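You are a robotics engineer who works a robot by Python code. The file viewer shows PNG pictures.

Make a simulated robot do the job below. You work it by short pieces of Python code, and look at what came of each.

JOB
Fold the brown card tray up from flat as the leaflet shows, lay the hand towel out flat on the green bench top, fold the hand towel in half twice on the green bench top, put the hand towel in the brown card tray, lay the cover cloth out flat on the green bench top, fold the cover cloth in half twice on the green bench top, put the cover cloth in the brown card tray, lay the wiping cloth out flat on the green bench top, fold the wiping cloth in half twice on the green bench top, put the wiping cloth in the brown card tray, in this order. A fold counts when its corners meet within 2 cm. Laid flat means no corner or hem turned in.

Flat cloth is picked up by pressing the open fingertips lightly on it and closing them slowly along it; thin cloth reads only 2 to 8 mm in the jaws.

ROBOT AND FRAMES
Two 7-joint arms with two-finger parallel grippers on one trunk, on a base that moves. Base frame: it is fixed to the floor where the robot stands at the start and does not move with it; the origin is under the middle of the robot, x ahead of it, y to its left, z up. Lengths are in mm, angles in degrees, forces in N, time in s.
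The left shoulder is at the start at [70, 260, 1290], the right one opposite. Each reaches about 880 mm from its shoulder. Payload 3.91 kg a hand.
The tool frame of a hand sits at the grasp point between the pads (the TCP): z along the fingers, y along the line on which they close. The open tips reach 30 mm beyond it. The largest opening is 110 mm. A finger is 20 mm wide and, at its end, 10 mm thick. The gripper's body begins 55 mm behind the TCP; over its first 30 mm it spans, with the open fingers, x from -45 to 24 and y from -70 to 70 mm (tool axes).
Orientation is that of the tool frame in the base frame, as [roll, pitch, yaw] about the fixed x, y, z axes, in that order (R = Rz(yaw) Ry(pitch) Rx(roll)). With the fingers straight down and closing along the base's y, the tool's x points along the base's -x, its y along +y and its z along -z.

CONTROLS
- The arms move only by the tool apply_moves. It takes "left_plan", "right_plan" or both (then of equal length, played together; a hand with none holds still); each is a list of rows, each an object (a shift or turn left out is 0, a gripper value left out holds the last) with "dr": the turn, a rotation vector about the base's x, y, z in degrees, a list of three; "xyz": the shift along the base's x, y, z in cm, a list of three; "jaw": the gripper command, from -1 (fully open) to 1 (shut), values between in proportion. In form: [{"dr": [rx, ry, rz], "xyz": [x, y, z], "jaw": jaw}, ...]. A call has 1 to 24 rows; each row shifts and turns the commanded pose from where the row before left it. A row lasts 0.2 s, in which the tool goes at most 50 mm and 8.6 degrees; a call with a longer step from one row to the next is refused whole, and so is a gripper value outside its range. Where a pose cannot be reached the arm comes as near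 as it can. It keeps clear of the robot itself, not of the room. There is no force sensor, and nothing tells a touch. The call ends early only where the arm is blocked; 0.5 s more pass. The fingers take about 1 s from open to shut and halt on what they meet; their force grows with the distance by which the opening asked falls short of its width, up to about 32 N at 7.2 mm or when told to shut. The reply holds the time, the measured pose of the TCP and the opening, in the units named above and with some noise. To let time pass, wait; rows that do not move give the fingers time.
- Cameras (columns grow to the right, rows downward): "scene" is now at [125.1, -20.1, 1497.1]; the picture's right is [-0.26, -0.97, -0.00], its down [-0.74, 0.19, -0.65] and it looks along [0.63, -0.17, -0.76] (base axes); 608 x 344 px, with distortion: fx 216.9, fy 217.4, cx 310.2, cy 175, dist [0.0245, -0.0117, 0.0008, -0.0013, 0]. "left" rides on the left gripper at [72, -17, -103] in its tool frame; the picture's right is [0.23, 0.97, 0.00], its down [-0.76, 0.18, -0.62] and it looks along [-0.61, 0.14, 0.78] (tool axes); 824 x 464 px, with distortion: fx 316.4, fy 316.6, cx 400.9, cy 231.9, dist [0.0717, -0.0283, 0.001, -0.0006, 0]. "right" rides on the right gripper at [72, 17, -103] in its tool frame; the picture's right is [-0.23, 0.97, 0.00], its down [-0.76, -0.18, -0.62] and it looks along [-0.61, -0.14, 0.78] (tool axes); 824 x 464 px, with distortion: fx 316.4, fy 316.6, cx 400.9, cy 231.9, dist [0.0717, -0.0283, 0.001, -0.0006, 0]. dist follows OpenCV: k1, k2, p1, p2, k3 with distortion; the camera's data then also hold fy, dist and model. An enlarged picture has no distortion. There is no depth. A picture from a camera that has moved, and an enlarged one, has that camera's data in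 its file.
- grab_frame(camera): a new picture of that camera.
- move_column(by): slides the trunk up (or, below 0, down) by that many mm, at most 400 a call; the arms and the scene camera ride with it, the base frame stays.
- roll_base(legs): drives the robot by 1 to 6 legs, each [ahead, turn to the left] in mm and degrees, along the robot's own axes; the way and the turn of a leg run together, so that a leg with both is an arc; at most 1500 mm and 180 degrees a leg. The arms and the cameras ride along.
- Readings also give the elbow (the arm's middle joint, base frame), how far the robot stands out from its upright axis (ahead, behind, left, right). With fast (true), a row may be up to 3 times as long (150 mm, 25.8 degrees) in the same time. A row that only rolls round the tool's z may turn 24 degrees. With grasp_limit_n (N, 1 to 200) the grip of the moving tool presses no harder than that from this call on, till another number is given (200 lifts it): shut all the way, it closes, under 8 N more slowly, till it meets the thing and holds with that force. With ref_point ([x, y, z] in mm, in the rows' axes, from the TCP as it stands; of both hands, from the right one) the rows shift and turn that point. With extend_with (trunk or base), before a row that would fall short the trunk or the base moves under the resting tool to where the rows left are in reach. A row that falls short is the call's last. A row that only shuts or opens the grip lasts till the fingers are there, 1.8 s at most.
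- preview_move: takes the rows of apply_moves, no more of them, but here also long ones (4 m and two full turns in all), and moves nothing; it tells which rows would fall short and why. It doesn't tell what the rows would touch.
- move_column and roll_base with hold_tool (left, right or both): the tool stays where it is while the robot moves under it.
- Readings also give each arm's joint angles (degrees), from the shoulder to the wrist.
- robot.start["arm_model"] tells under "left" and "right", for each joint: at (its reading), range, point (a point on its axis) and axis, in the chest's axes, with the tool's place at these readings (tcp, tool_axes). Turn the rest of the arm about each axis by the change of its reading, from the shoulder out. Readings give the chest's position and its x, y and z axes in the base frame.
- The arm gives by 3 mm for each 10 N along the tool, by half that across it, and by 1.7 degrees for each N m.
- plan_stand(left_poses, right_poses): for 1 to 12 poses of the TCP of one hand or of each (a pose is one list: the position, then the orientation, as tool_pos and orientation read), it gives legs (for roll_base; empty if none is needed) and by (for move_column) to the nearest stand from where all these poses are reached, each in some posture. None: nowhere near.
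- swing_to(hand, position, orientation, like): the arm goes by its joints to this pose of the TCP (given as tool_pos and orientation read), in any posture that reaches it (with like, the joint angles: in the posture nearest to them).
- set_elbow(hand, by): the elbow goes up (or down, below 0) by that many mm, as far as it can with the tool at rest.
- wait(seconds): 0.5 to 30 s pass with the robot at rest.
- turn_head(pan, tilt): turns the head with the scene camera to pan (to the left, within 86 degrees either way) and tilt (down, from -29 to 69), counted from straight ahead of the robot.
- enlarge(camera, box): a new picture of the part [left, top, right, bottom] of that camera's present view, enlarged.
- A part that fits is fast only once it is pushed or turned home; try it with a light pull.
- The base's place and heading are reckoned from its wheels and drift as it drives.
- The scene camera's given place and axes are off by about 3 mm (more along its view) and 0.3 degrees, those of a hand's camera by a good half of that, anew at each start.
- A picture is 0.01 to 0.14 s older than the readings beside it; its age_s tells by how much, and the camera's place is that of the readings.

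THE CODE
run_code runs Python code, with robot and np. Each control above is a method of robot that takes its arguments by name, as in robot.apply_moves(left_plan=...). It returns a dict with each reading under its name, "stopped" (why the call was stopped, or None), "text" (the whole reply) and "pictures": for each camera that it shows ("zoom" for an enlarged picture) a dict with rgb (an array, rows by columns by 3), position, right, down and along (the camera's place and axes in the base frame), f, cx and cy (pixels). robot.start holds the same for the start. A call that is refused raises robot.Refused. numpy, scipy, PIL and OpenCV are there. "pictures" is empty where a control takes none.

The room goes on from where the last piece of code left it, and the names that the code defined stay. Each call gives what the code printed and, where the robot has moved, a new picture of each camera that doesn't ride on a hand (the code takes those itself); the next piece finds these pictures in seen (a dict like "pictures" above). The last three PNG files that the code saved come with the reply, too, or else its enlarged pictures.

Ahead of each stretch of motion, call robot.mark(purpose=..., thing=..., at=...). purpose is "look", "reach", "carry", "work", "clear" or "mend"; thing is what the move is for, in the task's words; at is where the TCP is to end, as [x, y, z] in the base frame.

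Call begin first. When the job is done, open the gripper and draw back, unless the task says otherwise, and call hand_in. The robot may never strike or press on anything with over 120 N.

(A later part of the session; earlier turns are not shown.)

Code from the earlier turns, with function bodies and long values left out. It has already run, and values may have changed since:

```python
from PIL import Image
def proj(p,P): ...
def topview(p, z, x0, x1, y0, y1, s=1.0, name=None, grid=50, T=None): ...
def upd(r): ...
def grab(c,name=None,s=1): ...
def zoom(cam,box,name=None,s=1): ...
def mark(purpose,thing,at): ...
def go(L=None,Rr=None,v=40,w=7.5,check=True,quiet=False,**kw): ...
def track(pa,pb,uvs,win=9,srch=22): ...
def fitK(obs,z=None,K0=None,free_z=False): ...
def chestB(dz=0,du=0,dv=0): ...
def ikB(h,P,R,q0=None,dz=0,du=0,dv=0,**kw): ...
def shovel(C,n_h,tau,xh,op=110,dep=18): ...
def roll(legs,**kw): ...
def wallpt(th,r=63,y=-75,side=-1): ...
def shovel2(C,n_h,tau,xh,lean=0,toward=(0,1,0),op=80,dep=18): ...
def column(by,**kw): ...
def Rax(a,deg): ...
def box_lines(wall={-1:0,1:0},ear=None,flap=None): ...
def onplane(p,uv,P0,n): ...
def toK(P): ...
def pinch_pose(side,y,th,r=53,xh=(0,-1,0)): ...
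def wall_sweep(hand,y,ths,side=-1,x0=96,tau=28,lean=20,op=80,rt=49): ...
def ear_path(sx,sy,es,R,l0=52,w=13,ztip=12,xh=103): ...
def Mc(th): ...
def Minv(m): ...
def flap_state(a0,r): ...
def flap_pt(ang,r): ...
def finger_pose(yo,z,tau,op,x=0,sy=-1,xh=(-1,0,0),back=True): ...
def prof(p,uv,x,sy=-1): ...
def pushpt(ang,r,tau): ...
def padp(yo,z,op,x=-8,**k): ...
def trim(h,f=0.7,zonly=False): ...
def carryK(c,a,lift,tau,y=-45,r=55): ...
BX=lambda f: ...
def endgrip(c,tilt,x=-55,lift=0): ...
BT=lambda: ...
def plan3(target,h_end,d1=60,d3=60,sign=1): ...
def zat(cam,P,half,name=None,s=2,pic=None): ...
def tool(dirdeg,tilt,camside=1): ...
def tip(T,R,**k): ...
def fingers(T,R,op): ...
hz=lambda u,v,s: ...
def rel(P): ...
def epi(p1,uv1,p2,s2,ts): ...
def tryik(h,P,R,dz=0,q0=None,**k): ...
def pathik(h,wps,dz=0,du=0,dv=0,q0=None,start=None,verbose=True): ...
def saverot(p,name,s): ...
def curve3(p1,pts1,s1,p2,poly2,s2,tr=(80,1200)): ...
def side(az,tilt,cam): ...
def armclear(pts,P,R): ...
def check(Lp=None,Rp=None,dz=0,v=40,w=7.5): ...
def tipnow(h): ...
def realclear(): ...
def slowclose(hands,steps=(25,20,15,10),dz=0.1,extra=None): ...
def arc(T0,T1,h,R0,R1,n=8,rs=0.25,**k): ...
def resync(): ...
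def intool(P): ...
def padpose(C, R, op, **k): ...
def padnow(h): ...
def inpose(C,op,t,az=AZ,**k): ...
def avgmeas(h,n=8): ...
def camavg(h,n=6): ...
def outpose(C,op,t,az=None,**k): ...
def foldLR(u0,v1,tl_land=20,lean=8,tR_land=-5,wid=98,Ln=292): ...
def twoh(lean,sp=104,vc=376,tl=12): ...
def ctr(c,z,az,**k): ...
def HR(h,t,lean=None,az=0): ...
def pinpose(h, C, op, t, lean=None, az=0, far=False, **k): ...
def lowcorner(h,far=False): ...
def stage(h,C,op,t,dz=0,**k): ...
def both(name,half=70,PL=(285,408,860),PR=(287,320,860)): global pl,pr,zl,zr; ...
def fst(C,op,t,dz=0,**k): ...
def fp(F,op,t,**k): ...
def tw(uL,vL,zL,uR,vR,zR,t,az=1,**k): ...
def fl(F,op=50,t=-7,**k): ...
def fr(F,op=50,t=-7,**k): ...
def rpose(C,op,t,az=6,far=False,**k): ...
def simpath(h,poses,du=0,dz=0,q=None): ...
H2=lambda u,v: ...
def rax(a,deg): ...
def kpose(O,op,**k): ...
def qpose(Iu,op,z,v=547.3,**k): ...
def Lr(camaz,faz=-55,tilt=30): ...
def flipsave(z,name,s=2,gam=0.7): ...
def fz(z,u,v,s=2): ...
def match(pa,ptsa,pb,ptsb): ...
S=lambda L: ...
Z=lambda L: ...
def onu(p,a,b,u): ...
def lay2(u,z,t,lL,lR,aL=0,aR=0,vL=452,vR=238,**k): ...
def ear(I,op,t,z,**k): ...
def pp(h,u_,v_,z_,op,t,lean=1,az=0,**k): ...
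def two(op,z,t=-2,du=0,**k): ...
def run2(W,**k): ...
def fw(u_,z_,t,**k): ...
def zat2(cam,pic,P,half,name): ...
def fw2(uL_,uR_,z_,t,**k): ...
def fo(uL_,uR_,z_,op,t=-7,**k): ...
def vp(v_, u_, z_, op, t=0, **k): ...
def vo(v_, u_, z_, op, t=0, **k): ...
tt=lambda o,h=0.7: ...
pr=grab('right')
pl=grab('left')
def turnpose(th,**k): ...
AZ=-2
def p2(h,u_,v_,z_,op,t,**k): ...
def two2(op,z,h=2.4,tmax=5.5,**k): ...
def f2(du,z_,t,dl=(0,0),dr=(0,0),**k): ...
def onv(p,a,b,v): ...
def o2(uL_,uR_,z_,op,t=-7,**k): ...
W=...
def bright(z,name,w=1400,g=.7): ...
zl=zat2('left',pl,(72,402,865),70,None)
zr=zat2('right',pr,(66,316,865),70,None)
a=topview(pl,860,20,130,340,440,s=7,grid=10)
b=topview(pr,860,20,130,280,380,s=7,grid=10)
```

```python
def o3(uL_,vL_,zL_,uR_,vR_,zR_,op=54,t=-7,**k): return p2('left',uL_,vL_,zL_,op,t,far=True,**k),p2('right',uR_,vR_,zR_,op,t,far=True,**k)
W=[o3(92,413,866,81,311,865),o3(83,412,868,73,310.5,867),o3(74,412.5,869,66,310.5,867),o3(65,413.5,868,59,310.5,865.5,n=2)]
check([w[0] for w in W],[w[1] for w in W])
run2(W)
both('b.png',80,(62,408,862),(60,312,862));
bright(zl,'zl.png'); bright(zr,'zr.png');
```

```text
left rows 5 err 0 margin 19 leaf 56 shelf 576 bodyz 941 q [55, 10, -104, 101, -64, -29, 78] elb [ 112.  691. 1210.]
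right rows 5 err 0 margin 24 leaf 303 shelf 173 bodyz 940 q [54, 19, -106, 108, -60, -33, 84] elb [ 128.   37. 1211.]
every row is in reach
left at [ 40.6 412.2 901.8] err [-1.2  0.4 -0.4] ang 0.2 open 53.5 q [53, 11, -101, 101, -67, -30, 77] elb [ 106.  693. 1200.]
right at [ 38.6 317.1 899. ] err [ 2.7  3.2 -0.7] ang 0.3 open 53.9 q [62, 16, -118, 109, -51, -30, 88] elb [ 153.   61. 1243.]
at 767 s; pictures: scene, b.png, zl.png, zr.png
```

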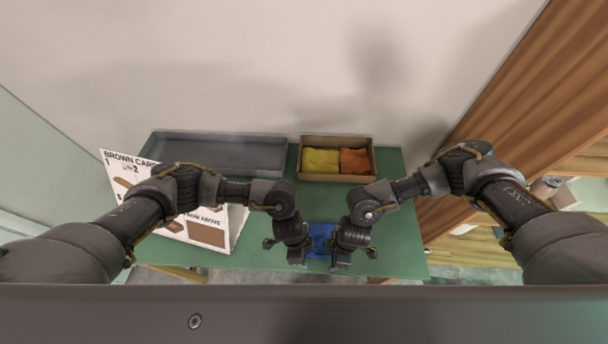

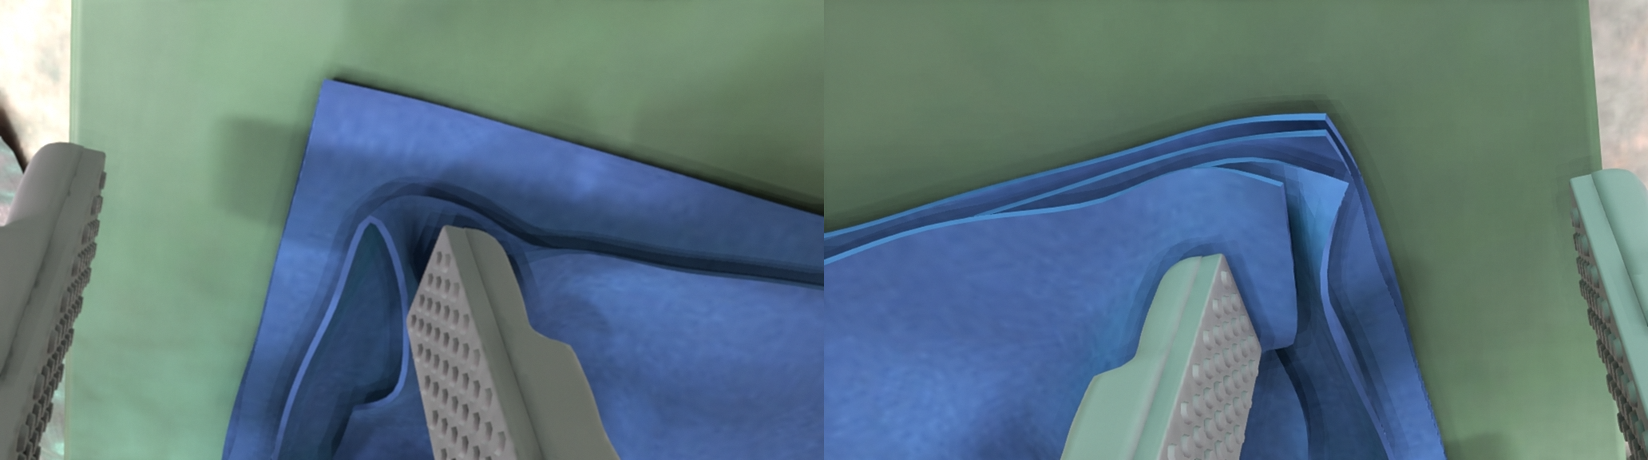

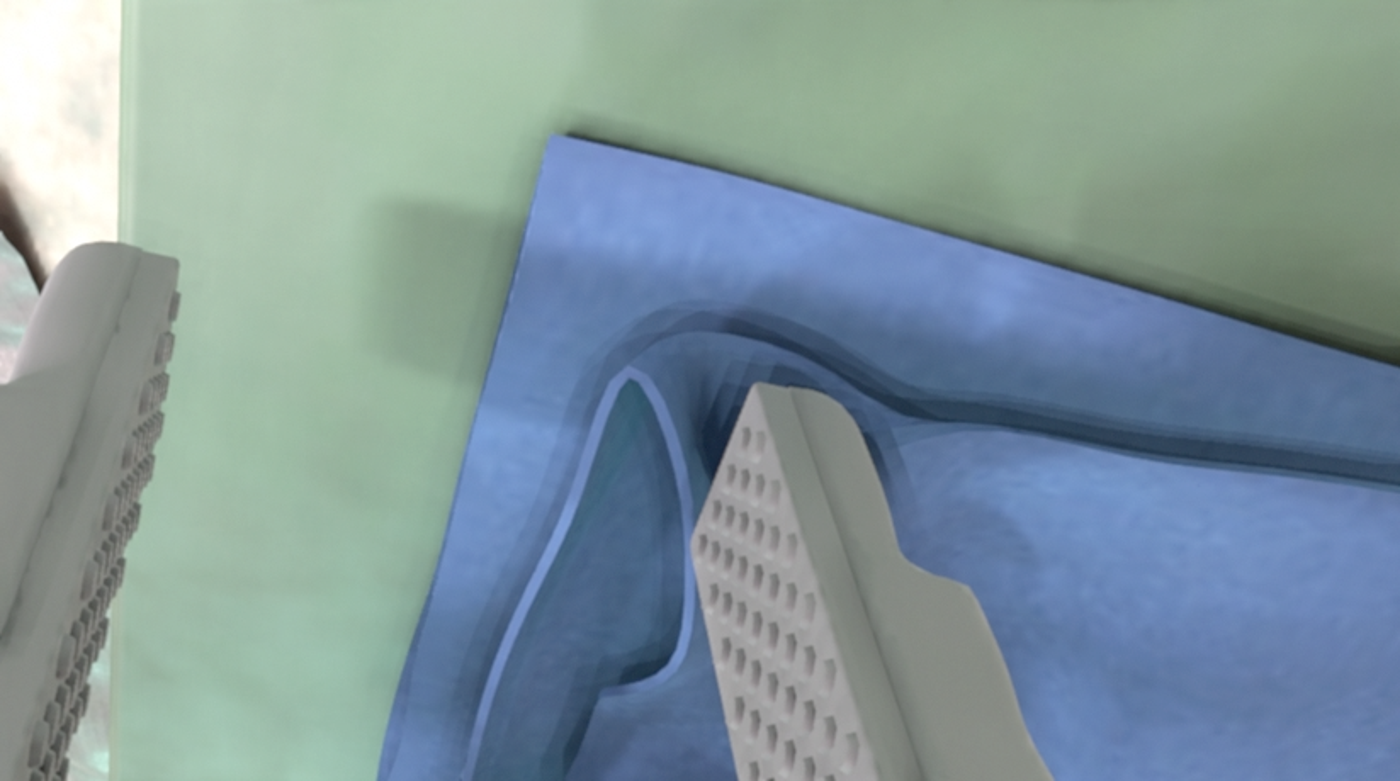

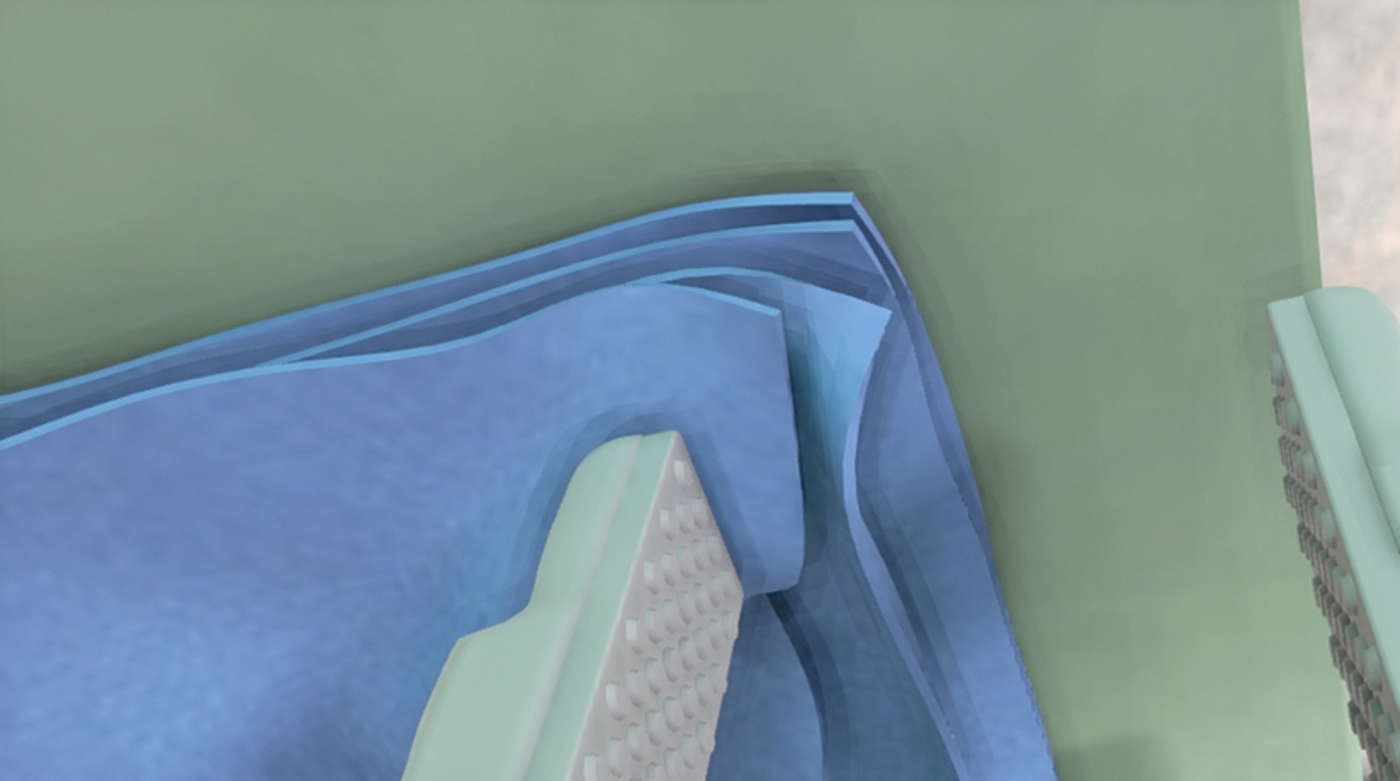

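```python
ps=grab('scene'); zs=zoom('scene',[295,225,345,265],'zs0.png',1.6)
W=[o3(57,414.5,867,53,309,864.5,t=-6),o3(50,415.5,864.5,48,308,862,t=-5),o3(47,416,860,46,307.5,859,t=-4),o3(47,416,856,46,307.5,855.5,t=-3,n=2)]
run2(W)
both('b.png',80,(58,408,860),(56,312,860));
bright(zl,'zl.png'); bright(zr,'zr.png');
ps=grab('scene'); zs=zoom('scene',[295,225,345,265],'zs.png',1.6)
```

```text
left at [ 20.4 414.3 887.1] err [-1.2  0.3 -1.4] ang 0.4 open 53.5 q [50, 11, -103, 103, -65, -39, 78] elb [  90.  695. 1183.]
right at [ 22.7 311.6 889.5] err [1.9 0.4 1.5] ang 0.3 open 53.9 q [59, 16, -119, 110, -49, -38, 88] elb [ 146.   56. 1226.]
at 769 s; pictures: scene, zl.png, zr.png, zs.png
```

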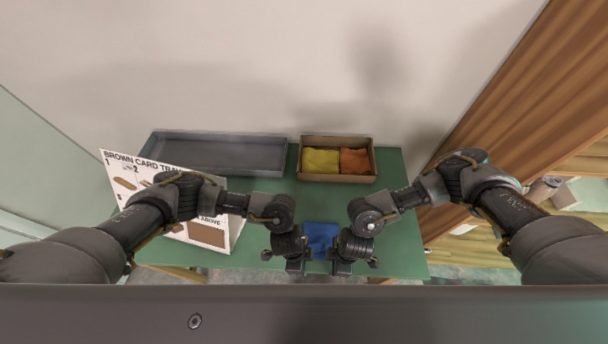

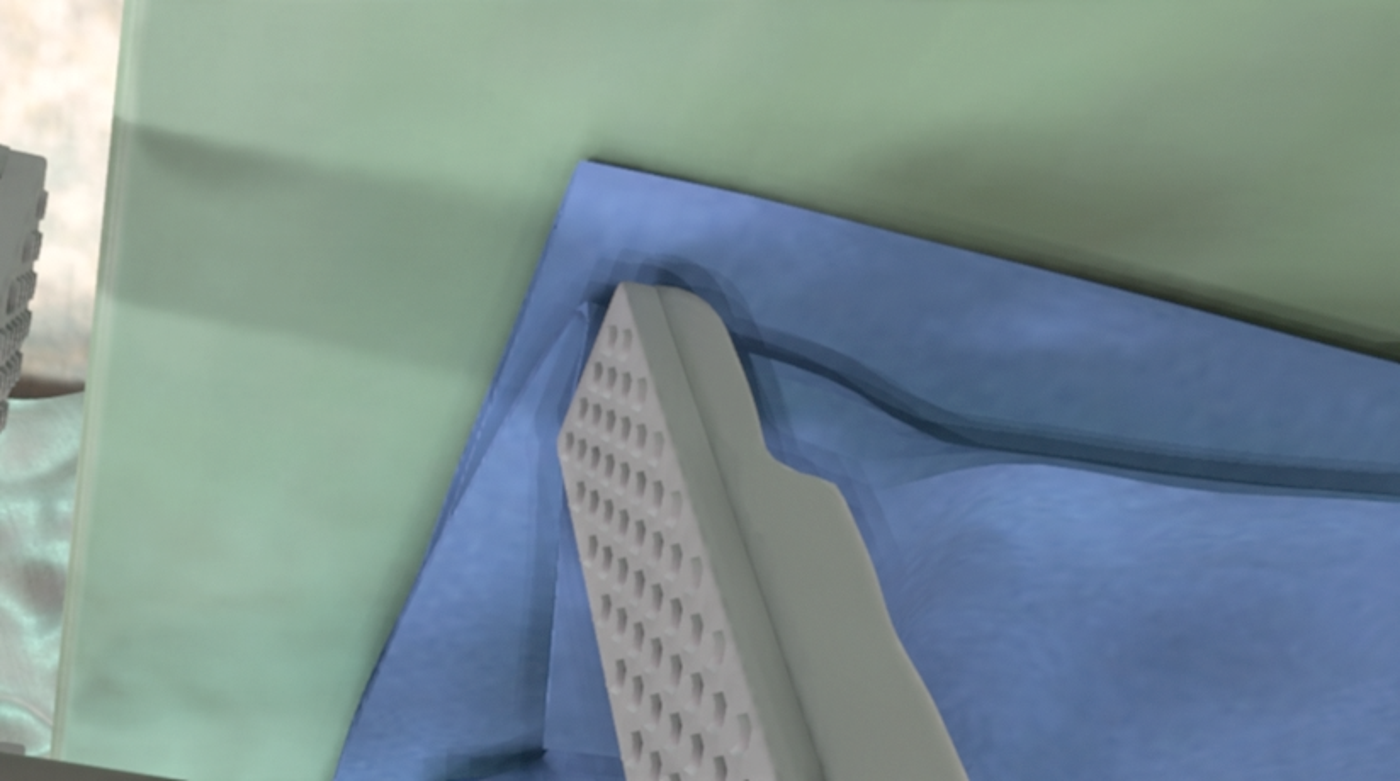

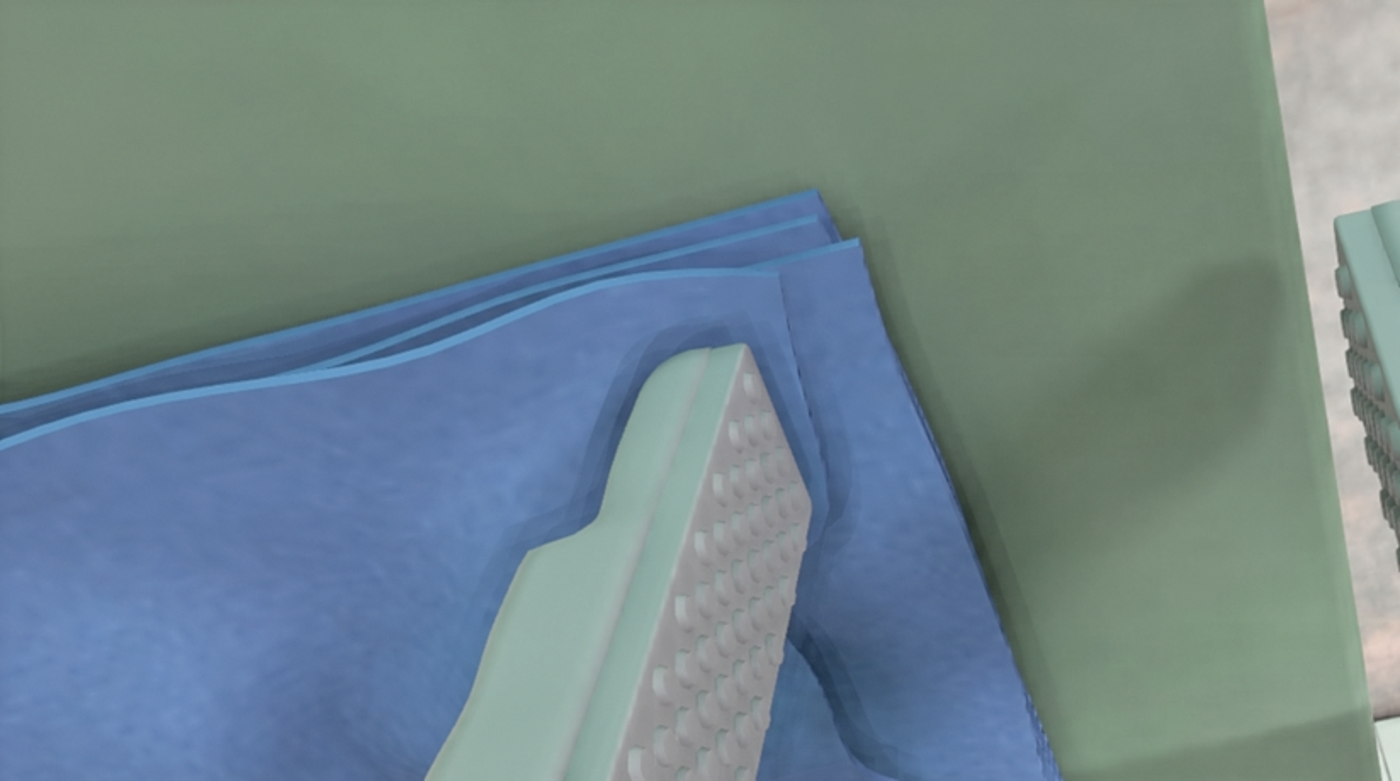

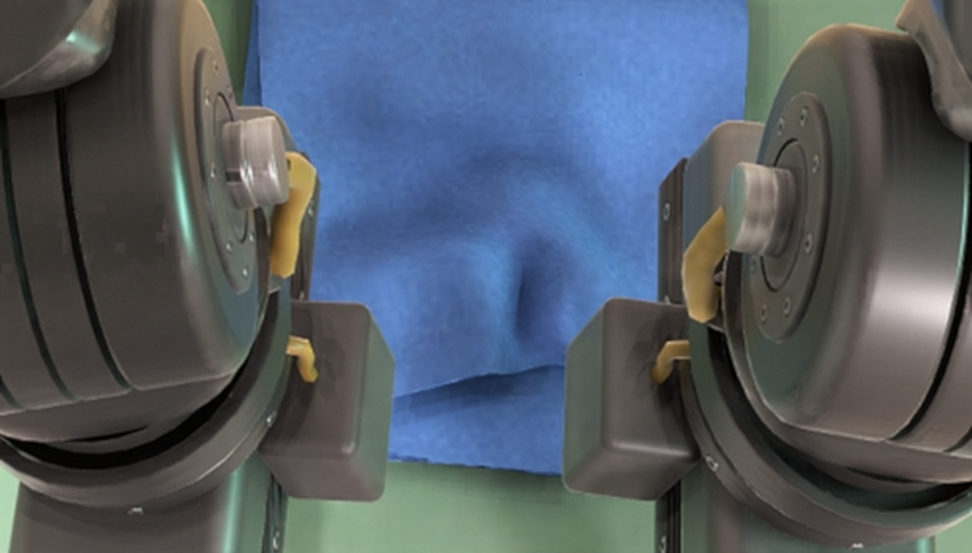

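```python
def l3(u_,v_,z_,t=-4,lean=13,**k): return pinpose('left',(u_,v_,z_),54,t,lean=lean,az=AZ,far=True,**k)
Lp=[l3(48,414,866),l3(53,401,867),l3(53,401,854,n=2)]
Ld=[l3(53,421,854,v=6)]
check(Lp+Ld,None)
```

```text
left rows 8 err 0 margin 20 leaf 64 shelf 578 bodyz 930 q [49, 14, -101, 103, -62, -37, 73] elb [  86.  714. 1184.]
every row is in reach
at 769 s; pictures: scene
```

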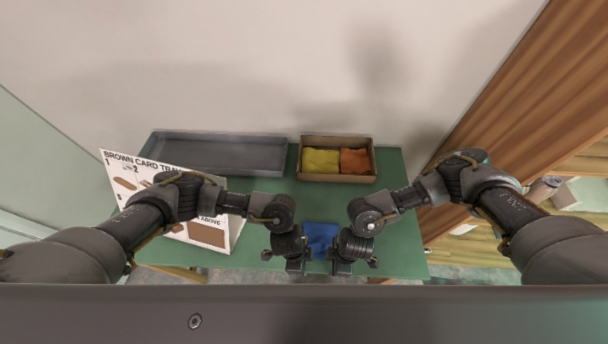

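```python
mark('mend','wiping cloth',(27,419,886))
go(Lp,None)
print(lowcorner('left',True))
pl=grab('left'); zl=zat2('left',pl,(58,408,860),85,None); bright(zl,'zl0.png',1200)
go([l3(53,413,854,v=6),dict(n=1)],None)
pl=grab('left'); zl=zat2('left',pl,(58,408,860),85,None); bright(zl,'zl.png',1200)
ps=grab('scene'); zs=zoom('scene',[295,225,345,265],'zs.png',1.6)
```

```text
left at [ 28.3 402.  888. ] err [0.2 1.8 1. ] ang 0.3 open 53.5 q [50, 11, -102, 101, -63, -36, 75] elb [  91.  694. 1183.]
right at [ 22.5 311.6 889.3] err [1.8 0.3 1.3] ang 0.3 open 53.9 q [59, 16, -119, 110, -49, -38, 88] elb [ 146.   56. 1226.]
[ 52.8 402.8 854.9]
left at [ 27.1 413.8 886.4] err [-1.   1.5 -0.6] ang 0.3 open 53.7 q [50, 13, -102, 102, -62, -36, 74] elb [  89.  708. 1183.]
right at [ 22.5 311.7 889.3] err [1.8 0.5 1.3] ang 0.4 open 53.9 q [59, 16, -119, 111, -49, -38, 88] elb [ 146.   56. 1226.]
at 771 s; pictures: scene, zl0.png, zl.png, zs.png
```

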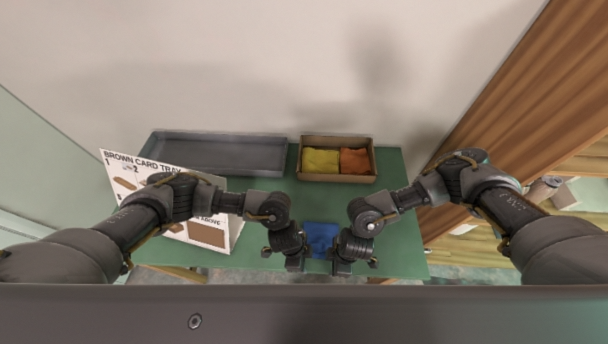

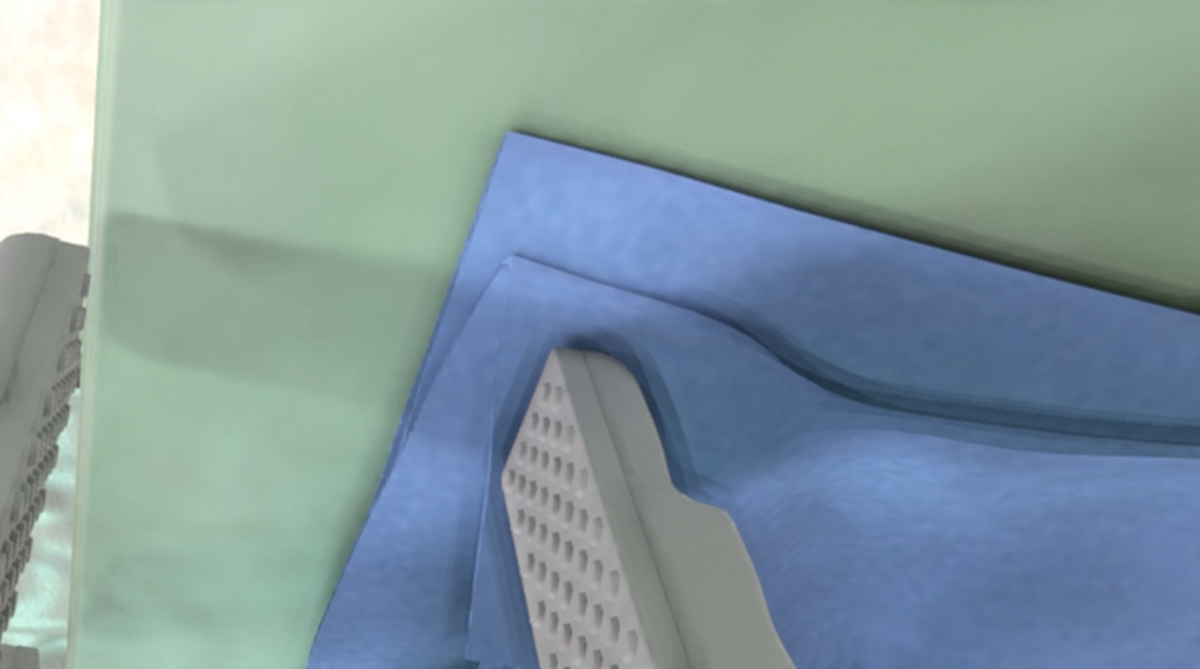

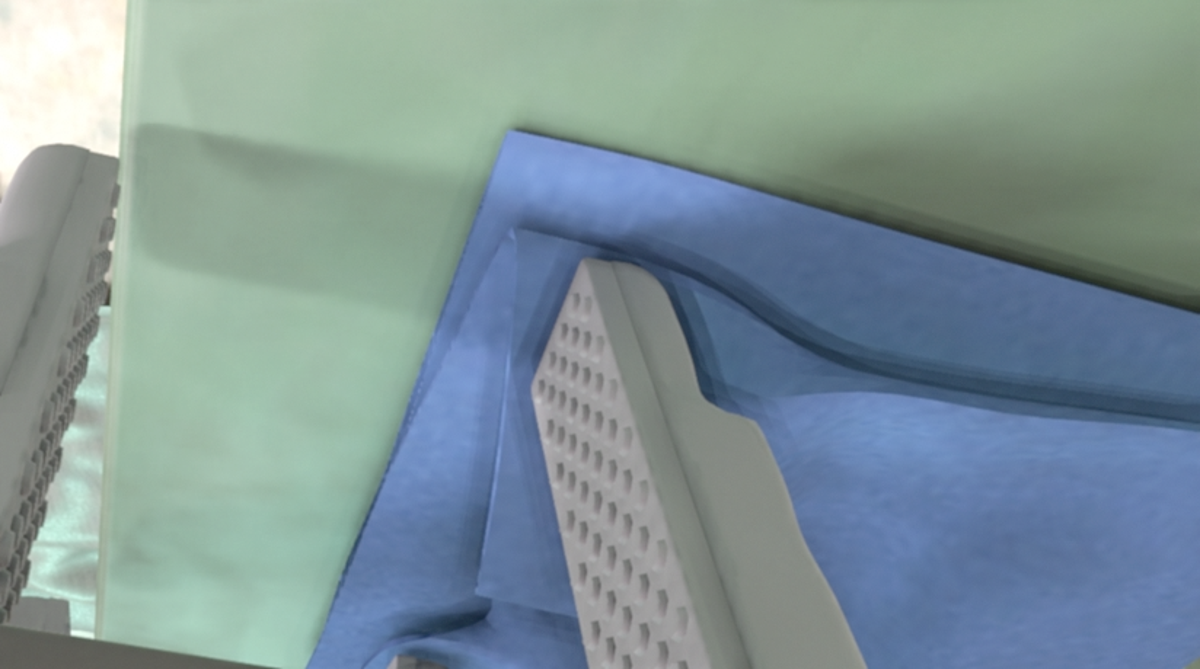

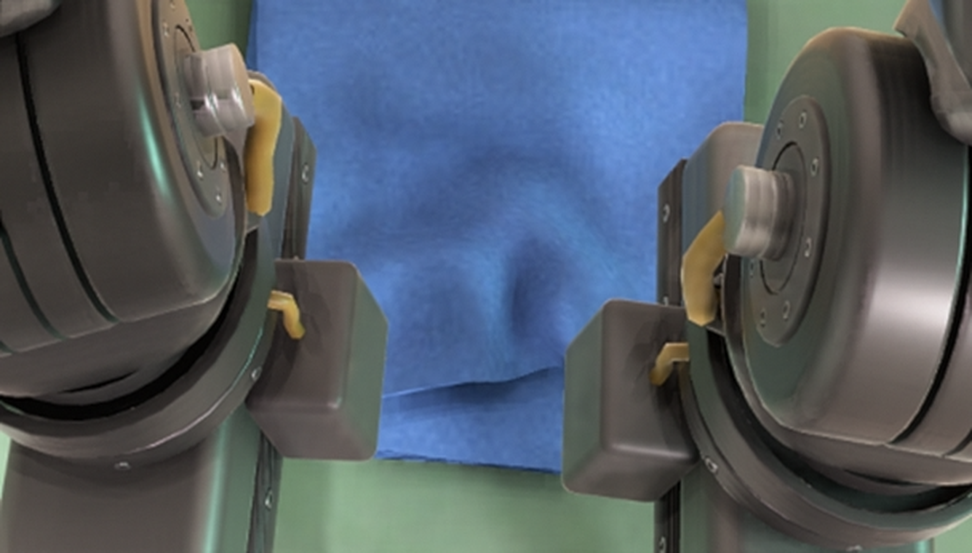

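```python
go([l3(54,412,862),l3(55,403,862),l3(55,403,851.3,n=2),l3(55,417,851.3,v=5),dict(n=1)],None)
print(lowcorner('left',True))
pl=grab('left'); zl=zat2('left',pl,(58,400,860),100,None); bright(zl,'zl.png',1300)
pr=grab('right'); zr=zat2('right',pr,(58,325,860),100,None); bright(zr,'zr.png',1300)
ps=grab('scene'); zs=zoom('scene',[295,225,345,265],'zs.png',1.6)
```

```text
left at [ 30.1 413.8 887.4] err [-0.  -2.5  3.1] ang 0.6 open 53.4 q [50, 13, -103, 103, -61, -36, 73] elb [  92.  709. 1186.]
right at [ 21.7 311.3 887.4] err [ 1.   0.  -0.6] ang 0.4 open 53.9 q [59, 16, -119, 110, -49, -38, 88] elb [ 146.   56. 1226.]
[ 54.8 414.2 854.5]
at 773 s; pictures: scene, zl.png, zr.png, zs.png
```

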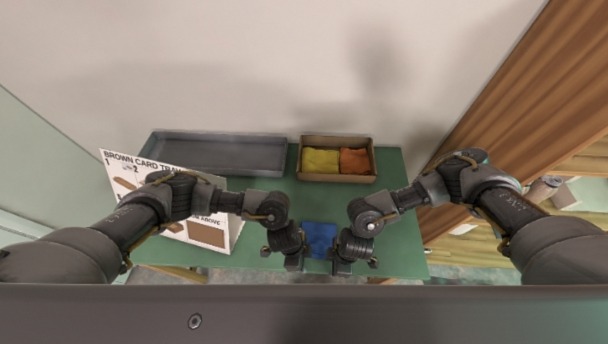

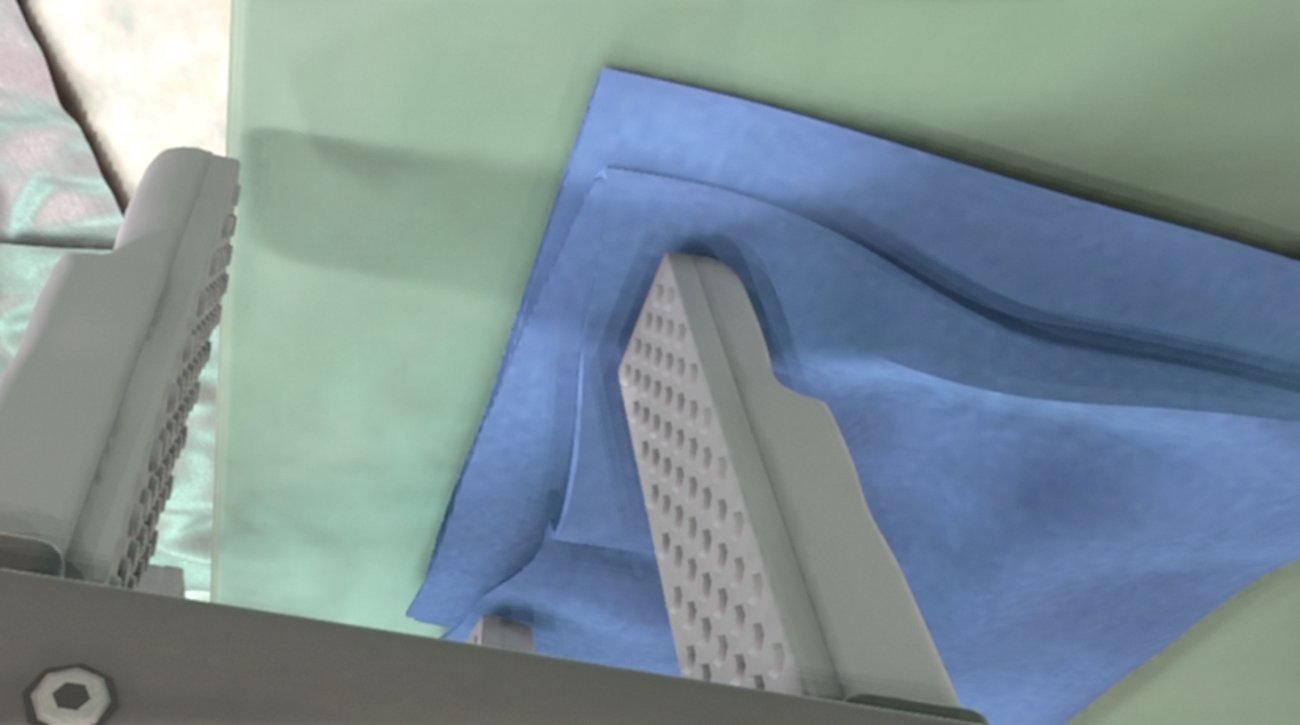

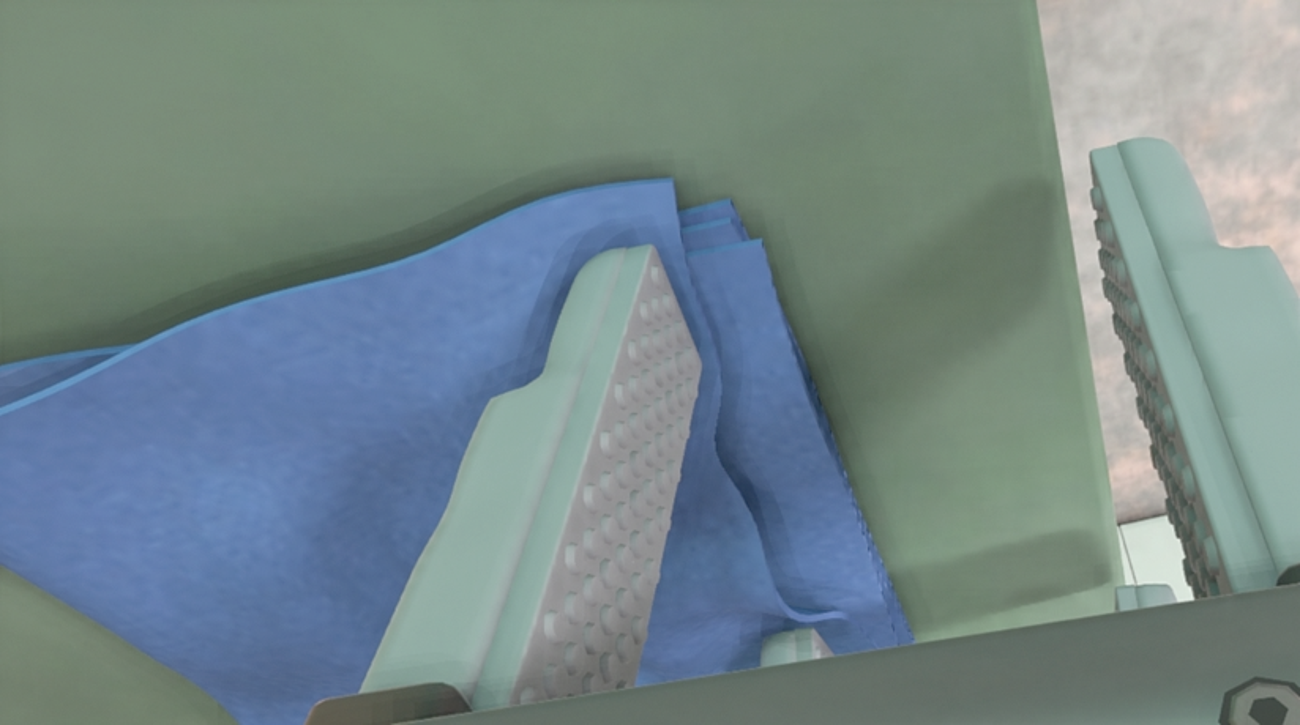

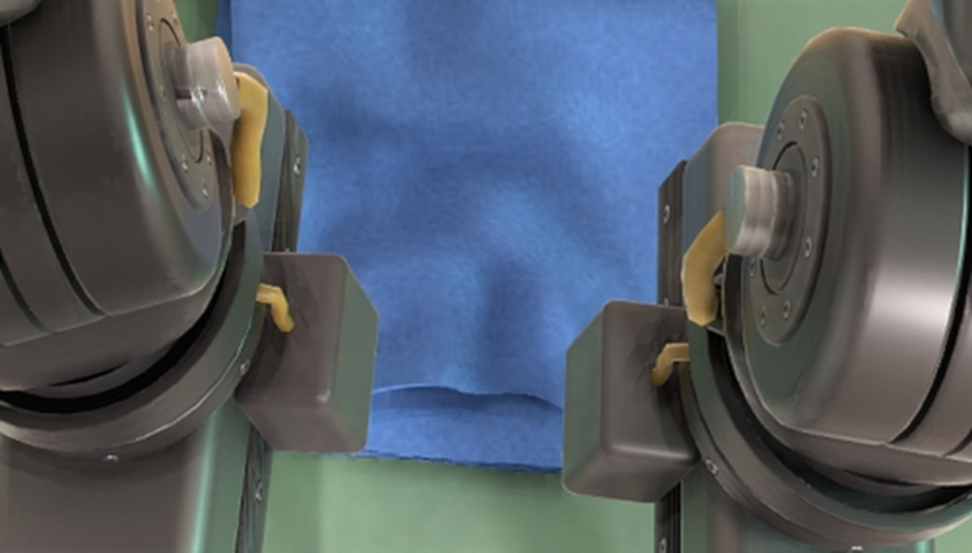

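```python
go([dict(d=[0,0,0.7],n=2),dict(d=[0,9.5,0],v=4),dict(n=2)],[dict(d=[0,0,-4],n=2),None,None],check=False)
print(lowcorner('left',True),lowcorner('right',True))
pl=grab('left'); zl=zat2('left',pl,(58,405,860),100,None); bright(zl,'zl.png',1300)
pr=grab('right'); zr=zat2('right',pr,(58,325,860),100,None); bright(zr,'zr.png',1300)
ps=grab('scene'); zs=zoom('scene',[295,225,345,265],'zs.png',1.6)
```

```text
left at [ 28.5 424.6 886.1] err [-1.6 -1.1  1.1] ang 0.3 open 53.4 q [50, 15, -102, 103, -61, -36, 72] elb [  92.  719. 1186.]
right at [ 22.4 312.2 885.7] err [1.7 0.9 1.7] ang 0.6 open 53.8 q [58, 16, -119, 110, -49, -39, 87] elb [ 143.   58. 1226.]
[ 53.1 425.2 853.1] [ 47.8 308.7 853.3]
at 775 s; pictures: scene, zl.png, zr.png, zs.png
```

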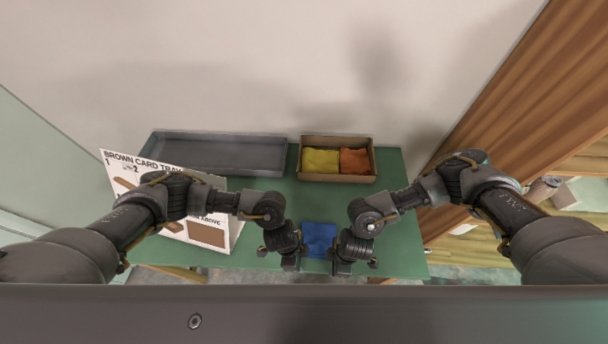

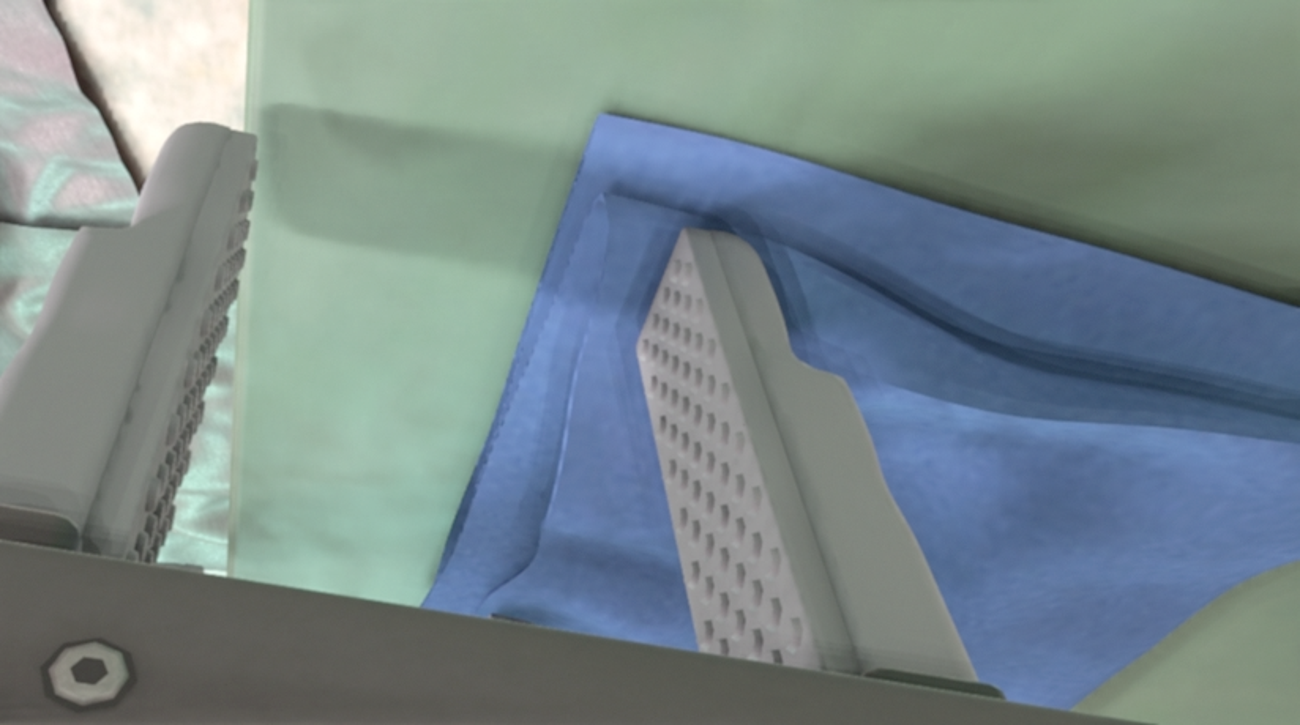

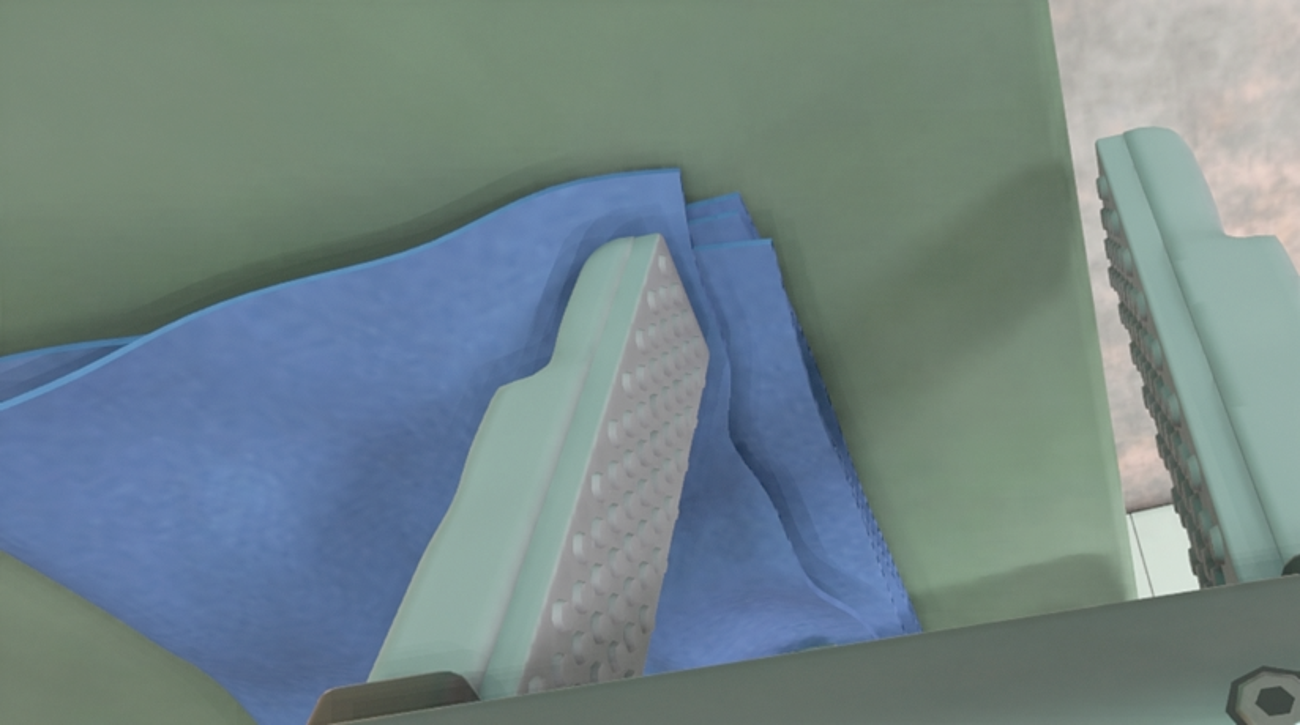

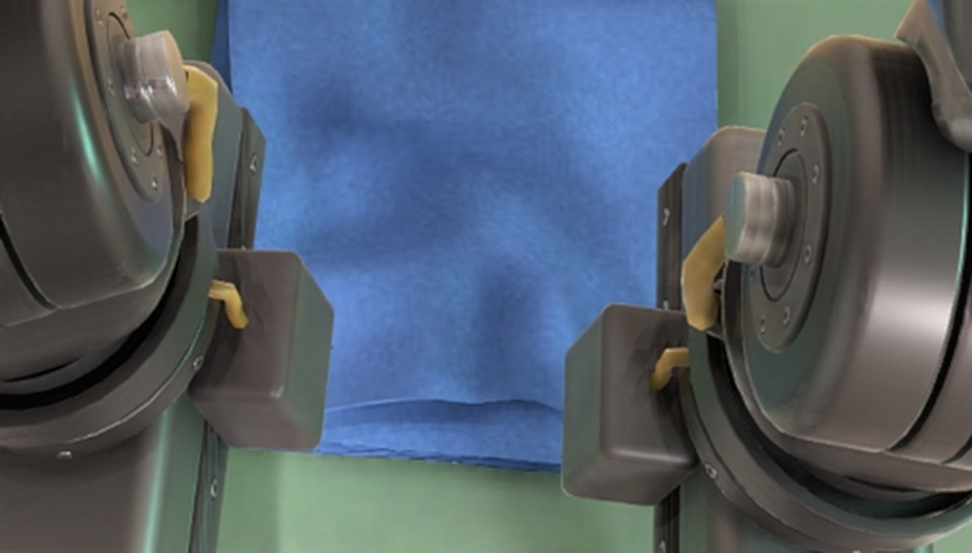

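```python
upd(robot.wait(seconds=3))
mark('clear','wiping cloth',(110,270,950))
Lp=[dict(d=[0,0,10]),dict(d=[15,8,30]),dict(d=[55,45,35])]
Rp=[dict(d=[0,0,10]),dict(d=[15,-6,30]),dict(d=[60,-22,22])]
check(Lp,Rp)
go(Lp,Rp); realclear()
ps=grab('scene'); zs=zoom('scene',[285,212,355,268],'zs.png',2.2)
both('b.png',95,(80,420,858),(80,320,858)); bright(zl,'zl.png',1300); bright(zr,'zr.png',1300)
```

```text
left rows 4 err 0 margin 18 leaf 54 shelf 602 bodyz 938 q [63, 22, -101, 110, -65, -24, 76] elb [ 125.  769. 1265.]
right rows 4 err 0 margin 22 leaf 307 shelf 137 bodyz 940 q [63, 24, -106, 113, -62, -29, 85] elb [ 153.    6. 1265.]
every row is in reach
left at [101.2 479.5 959.1] err [ 1.1  0.8 -0.9] ang 0.2 open 53.4 q [61, 23, -96, 110, -69, -24, 75] elb [ 119.  769. 1252.]
right at [ 96.9 283.2 944.8] err [ 1.2  0.  -1.2] ang 0.6 open 53.9 q [70, 22, -115, 113, -53, -27, 87] elb [ 171.   18. 1292.]
left leaf/shelf/bodyz [  52.  641. 1002.]
right leaf/shelf/bodyz [329. 146. 990.]
at 779 s; pictures: scene, b.png, zl.png, zr.png
```

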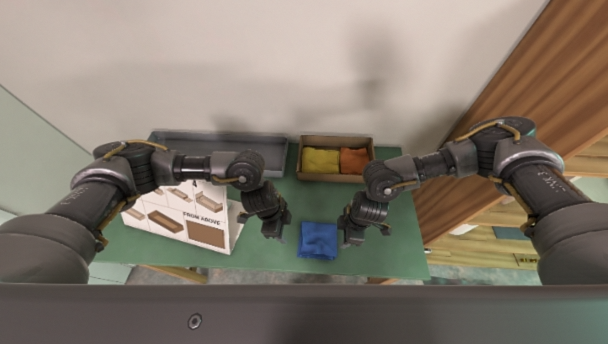

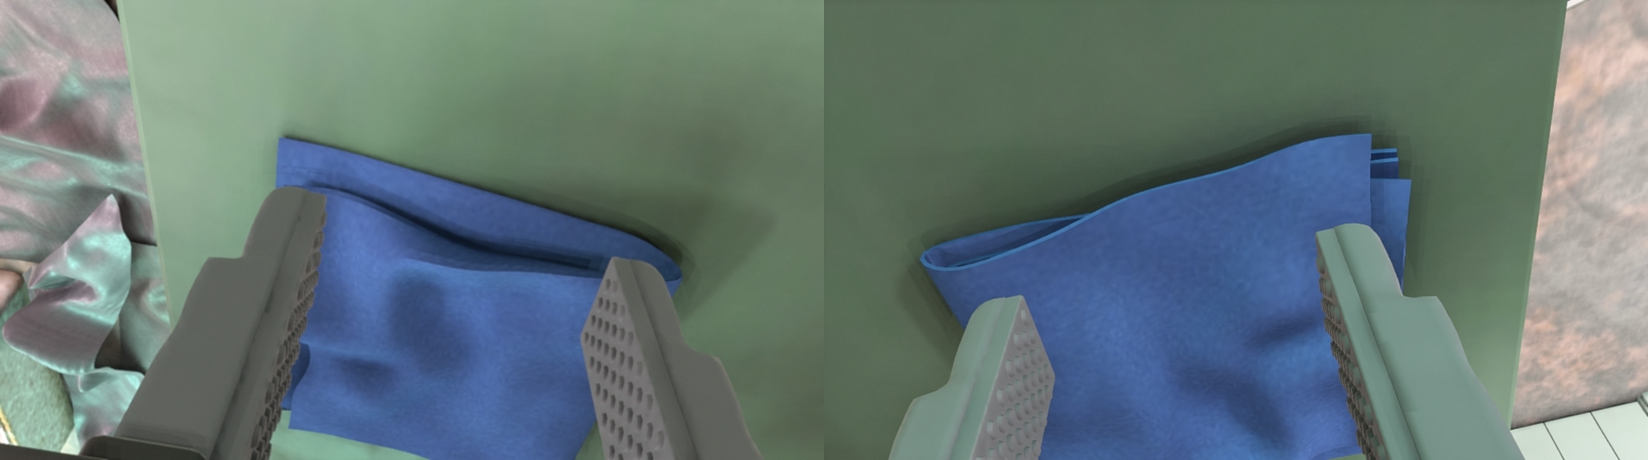

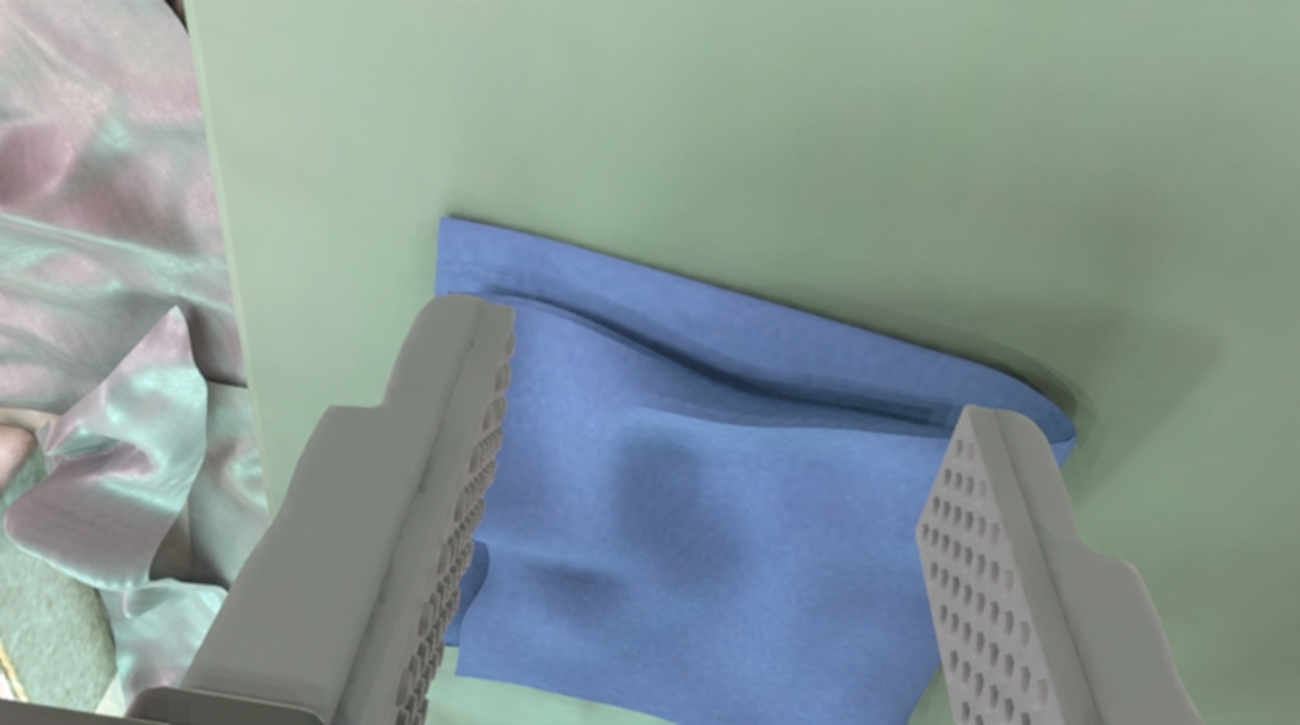

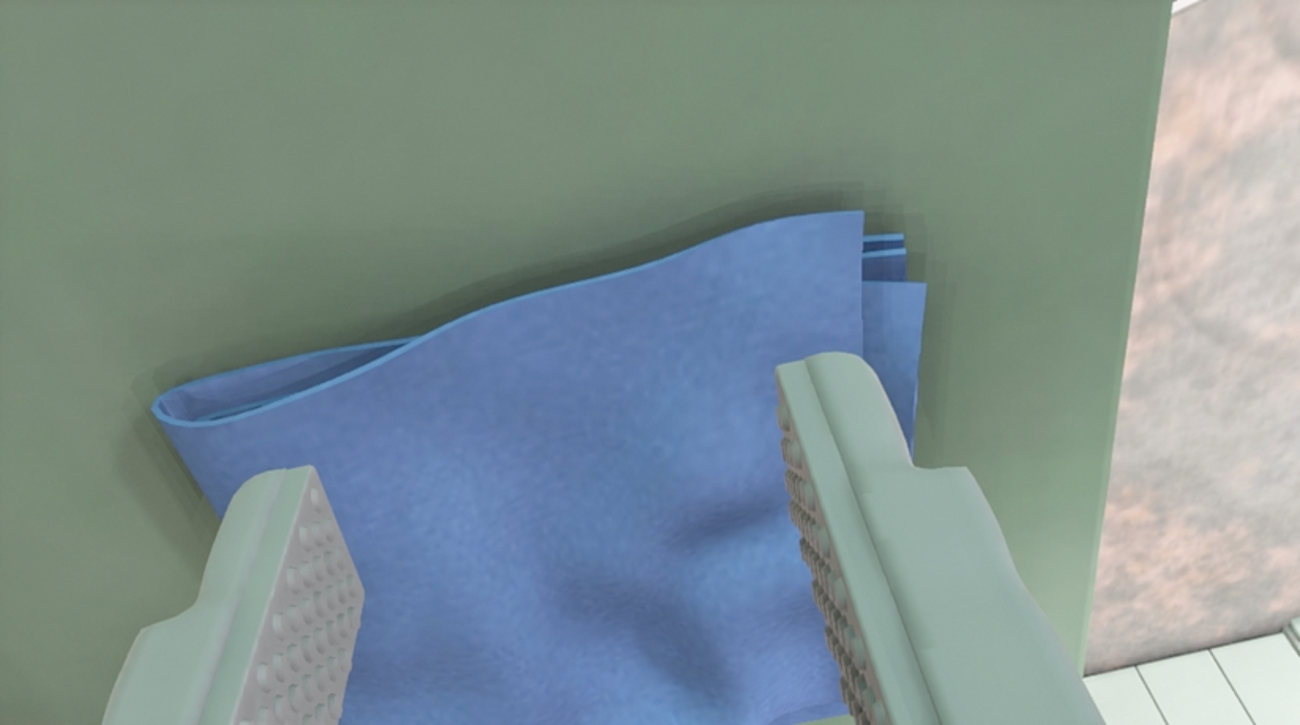

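```python
zs=zoom('scene',[288,215,350,265],'zs.png',2.3)
c=proj(ps,[(45,310,858)])[0]; zcR=zoom('scene',[c[0]-13,c[1]-7.5,c[0]+13,c[1]+7.5],'zcR.png',1.8)
c=proj(ps,[(48,430,858)])[0]; zcL=zoom('scene',[c[0]-13,c[1]-7.5,c[0]+13,c[1]+7.5],'zcL.png',1.8)
```

```text
at 779 s; pictures: zs.png, zcR.png, zcL.png
```

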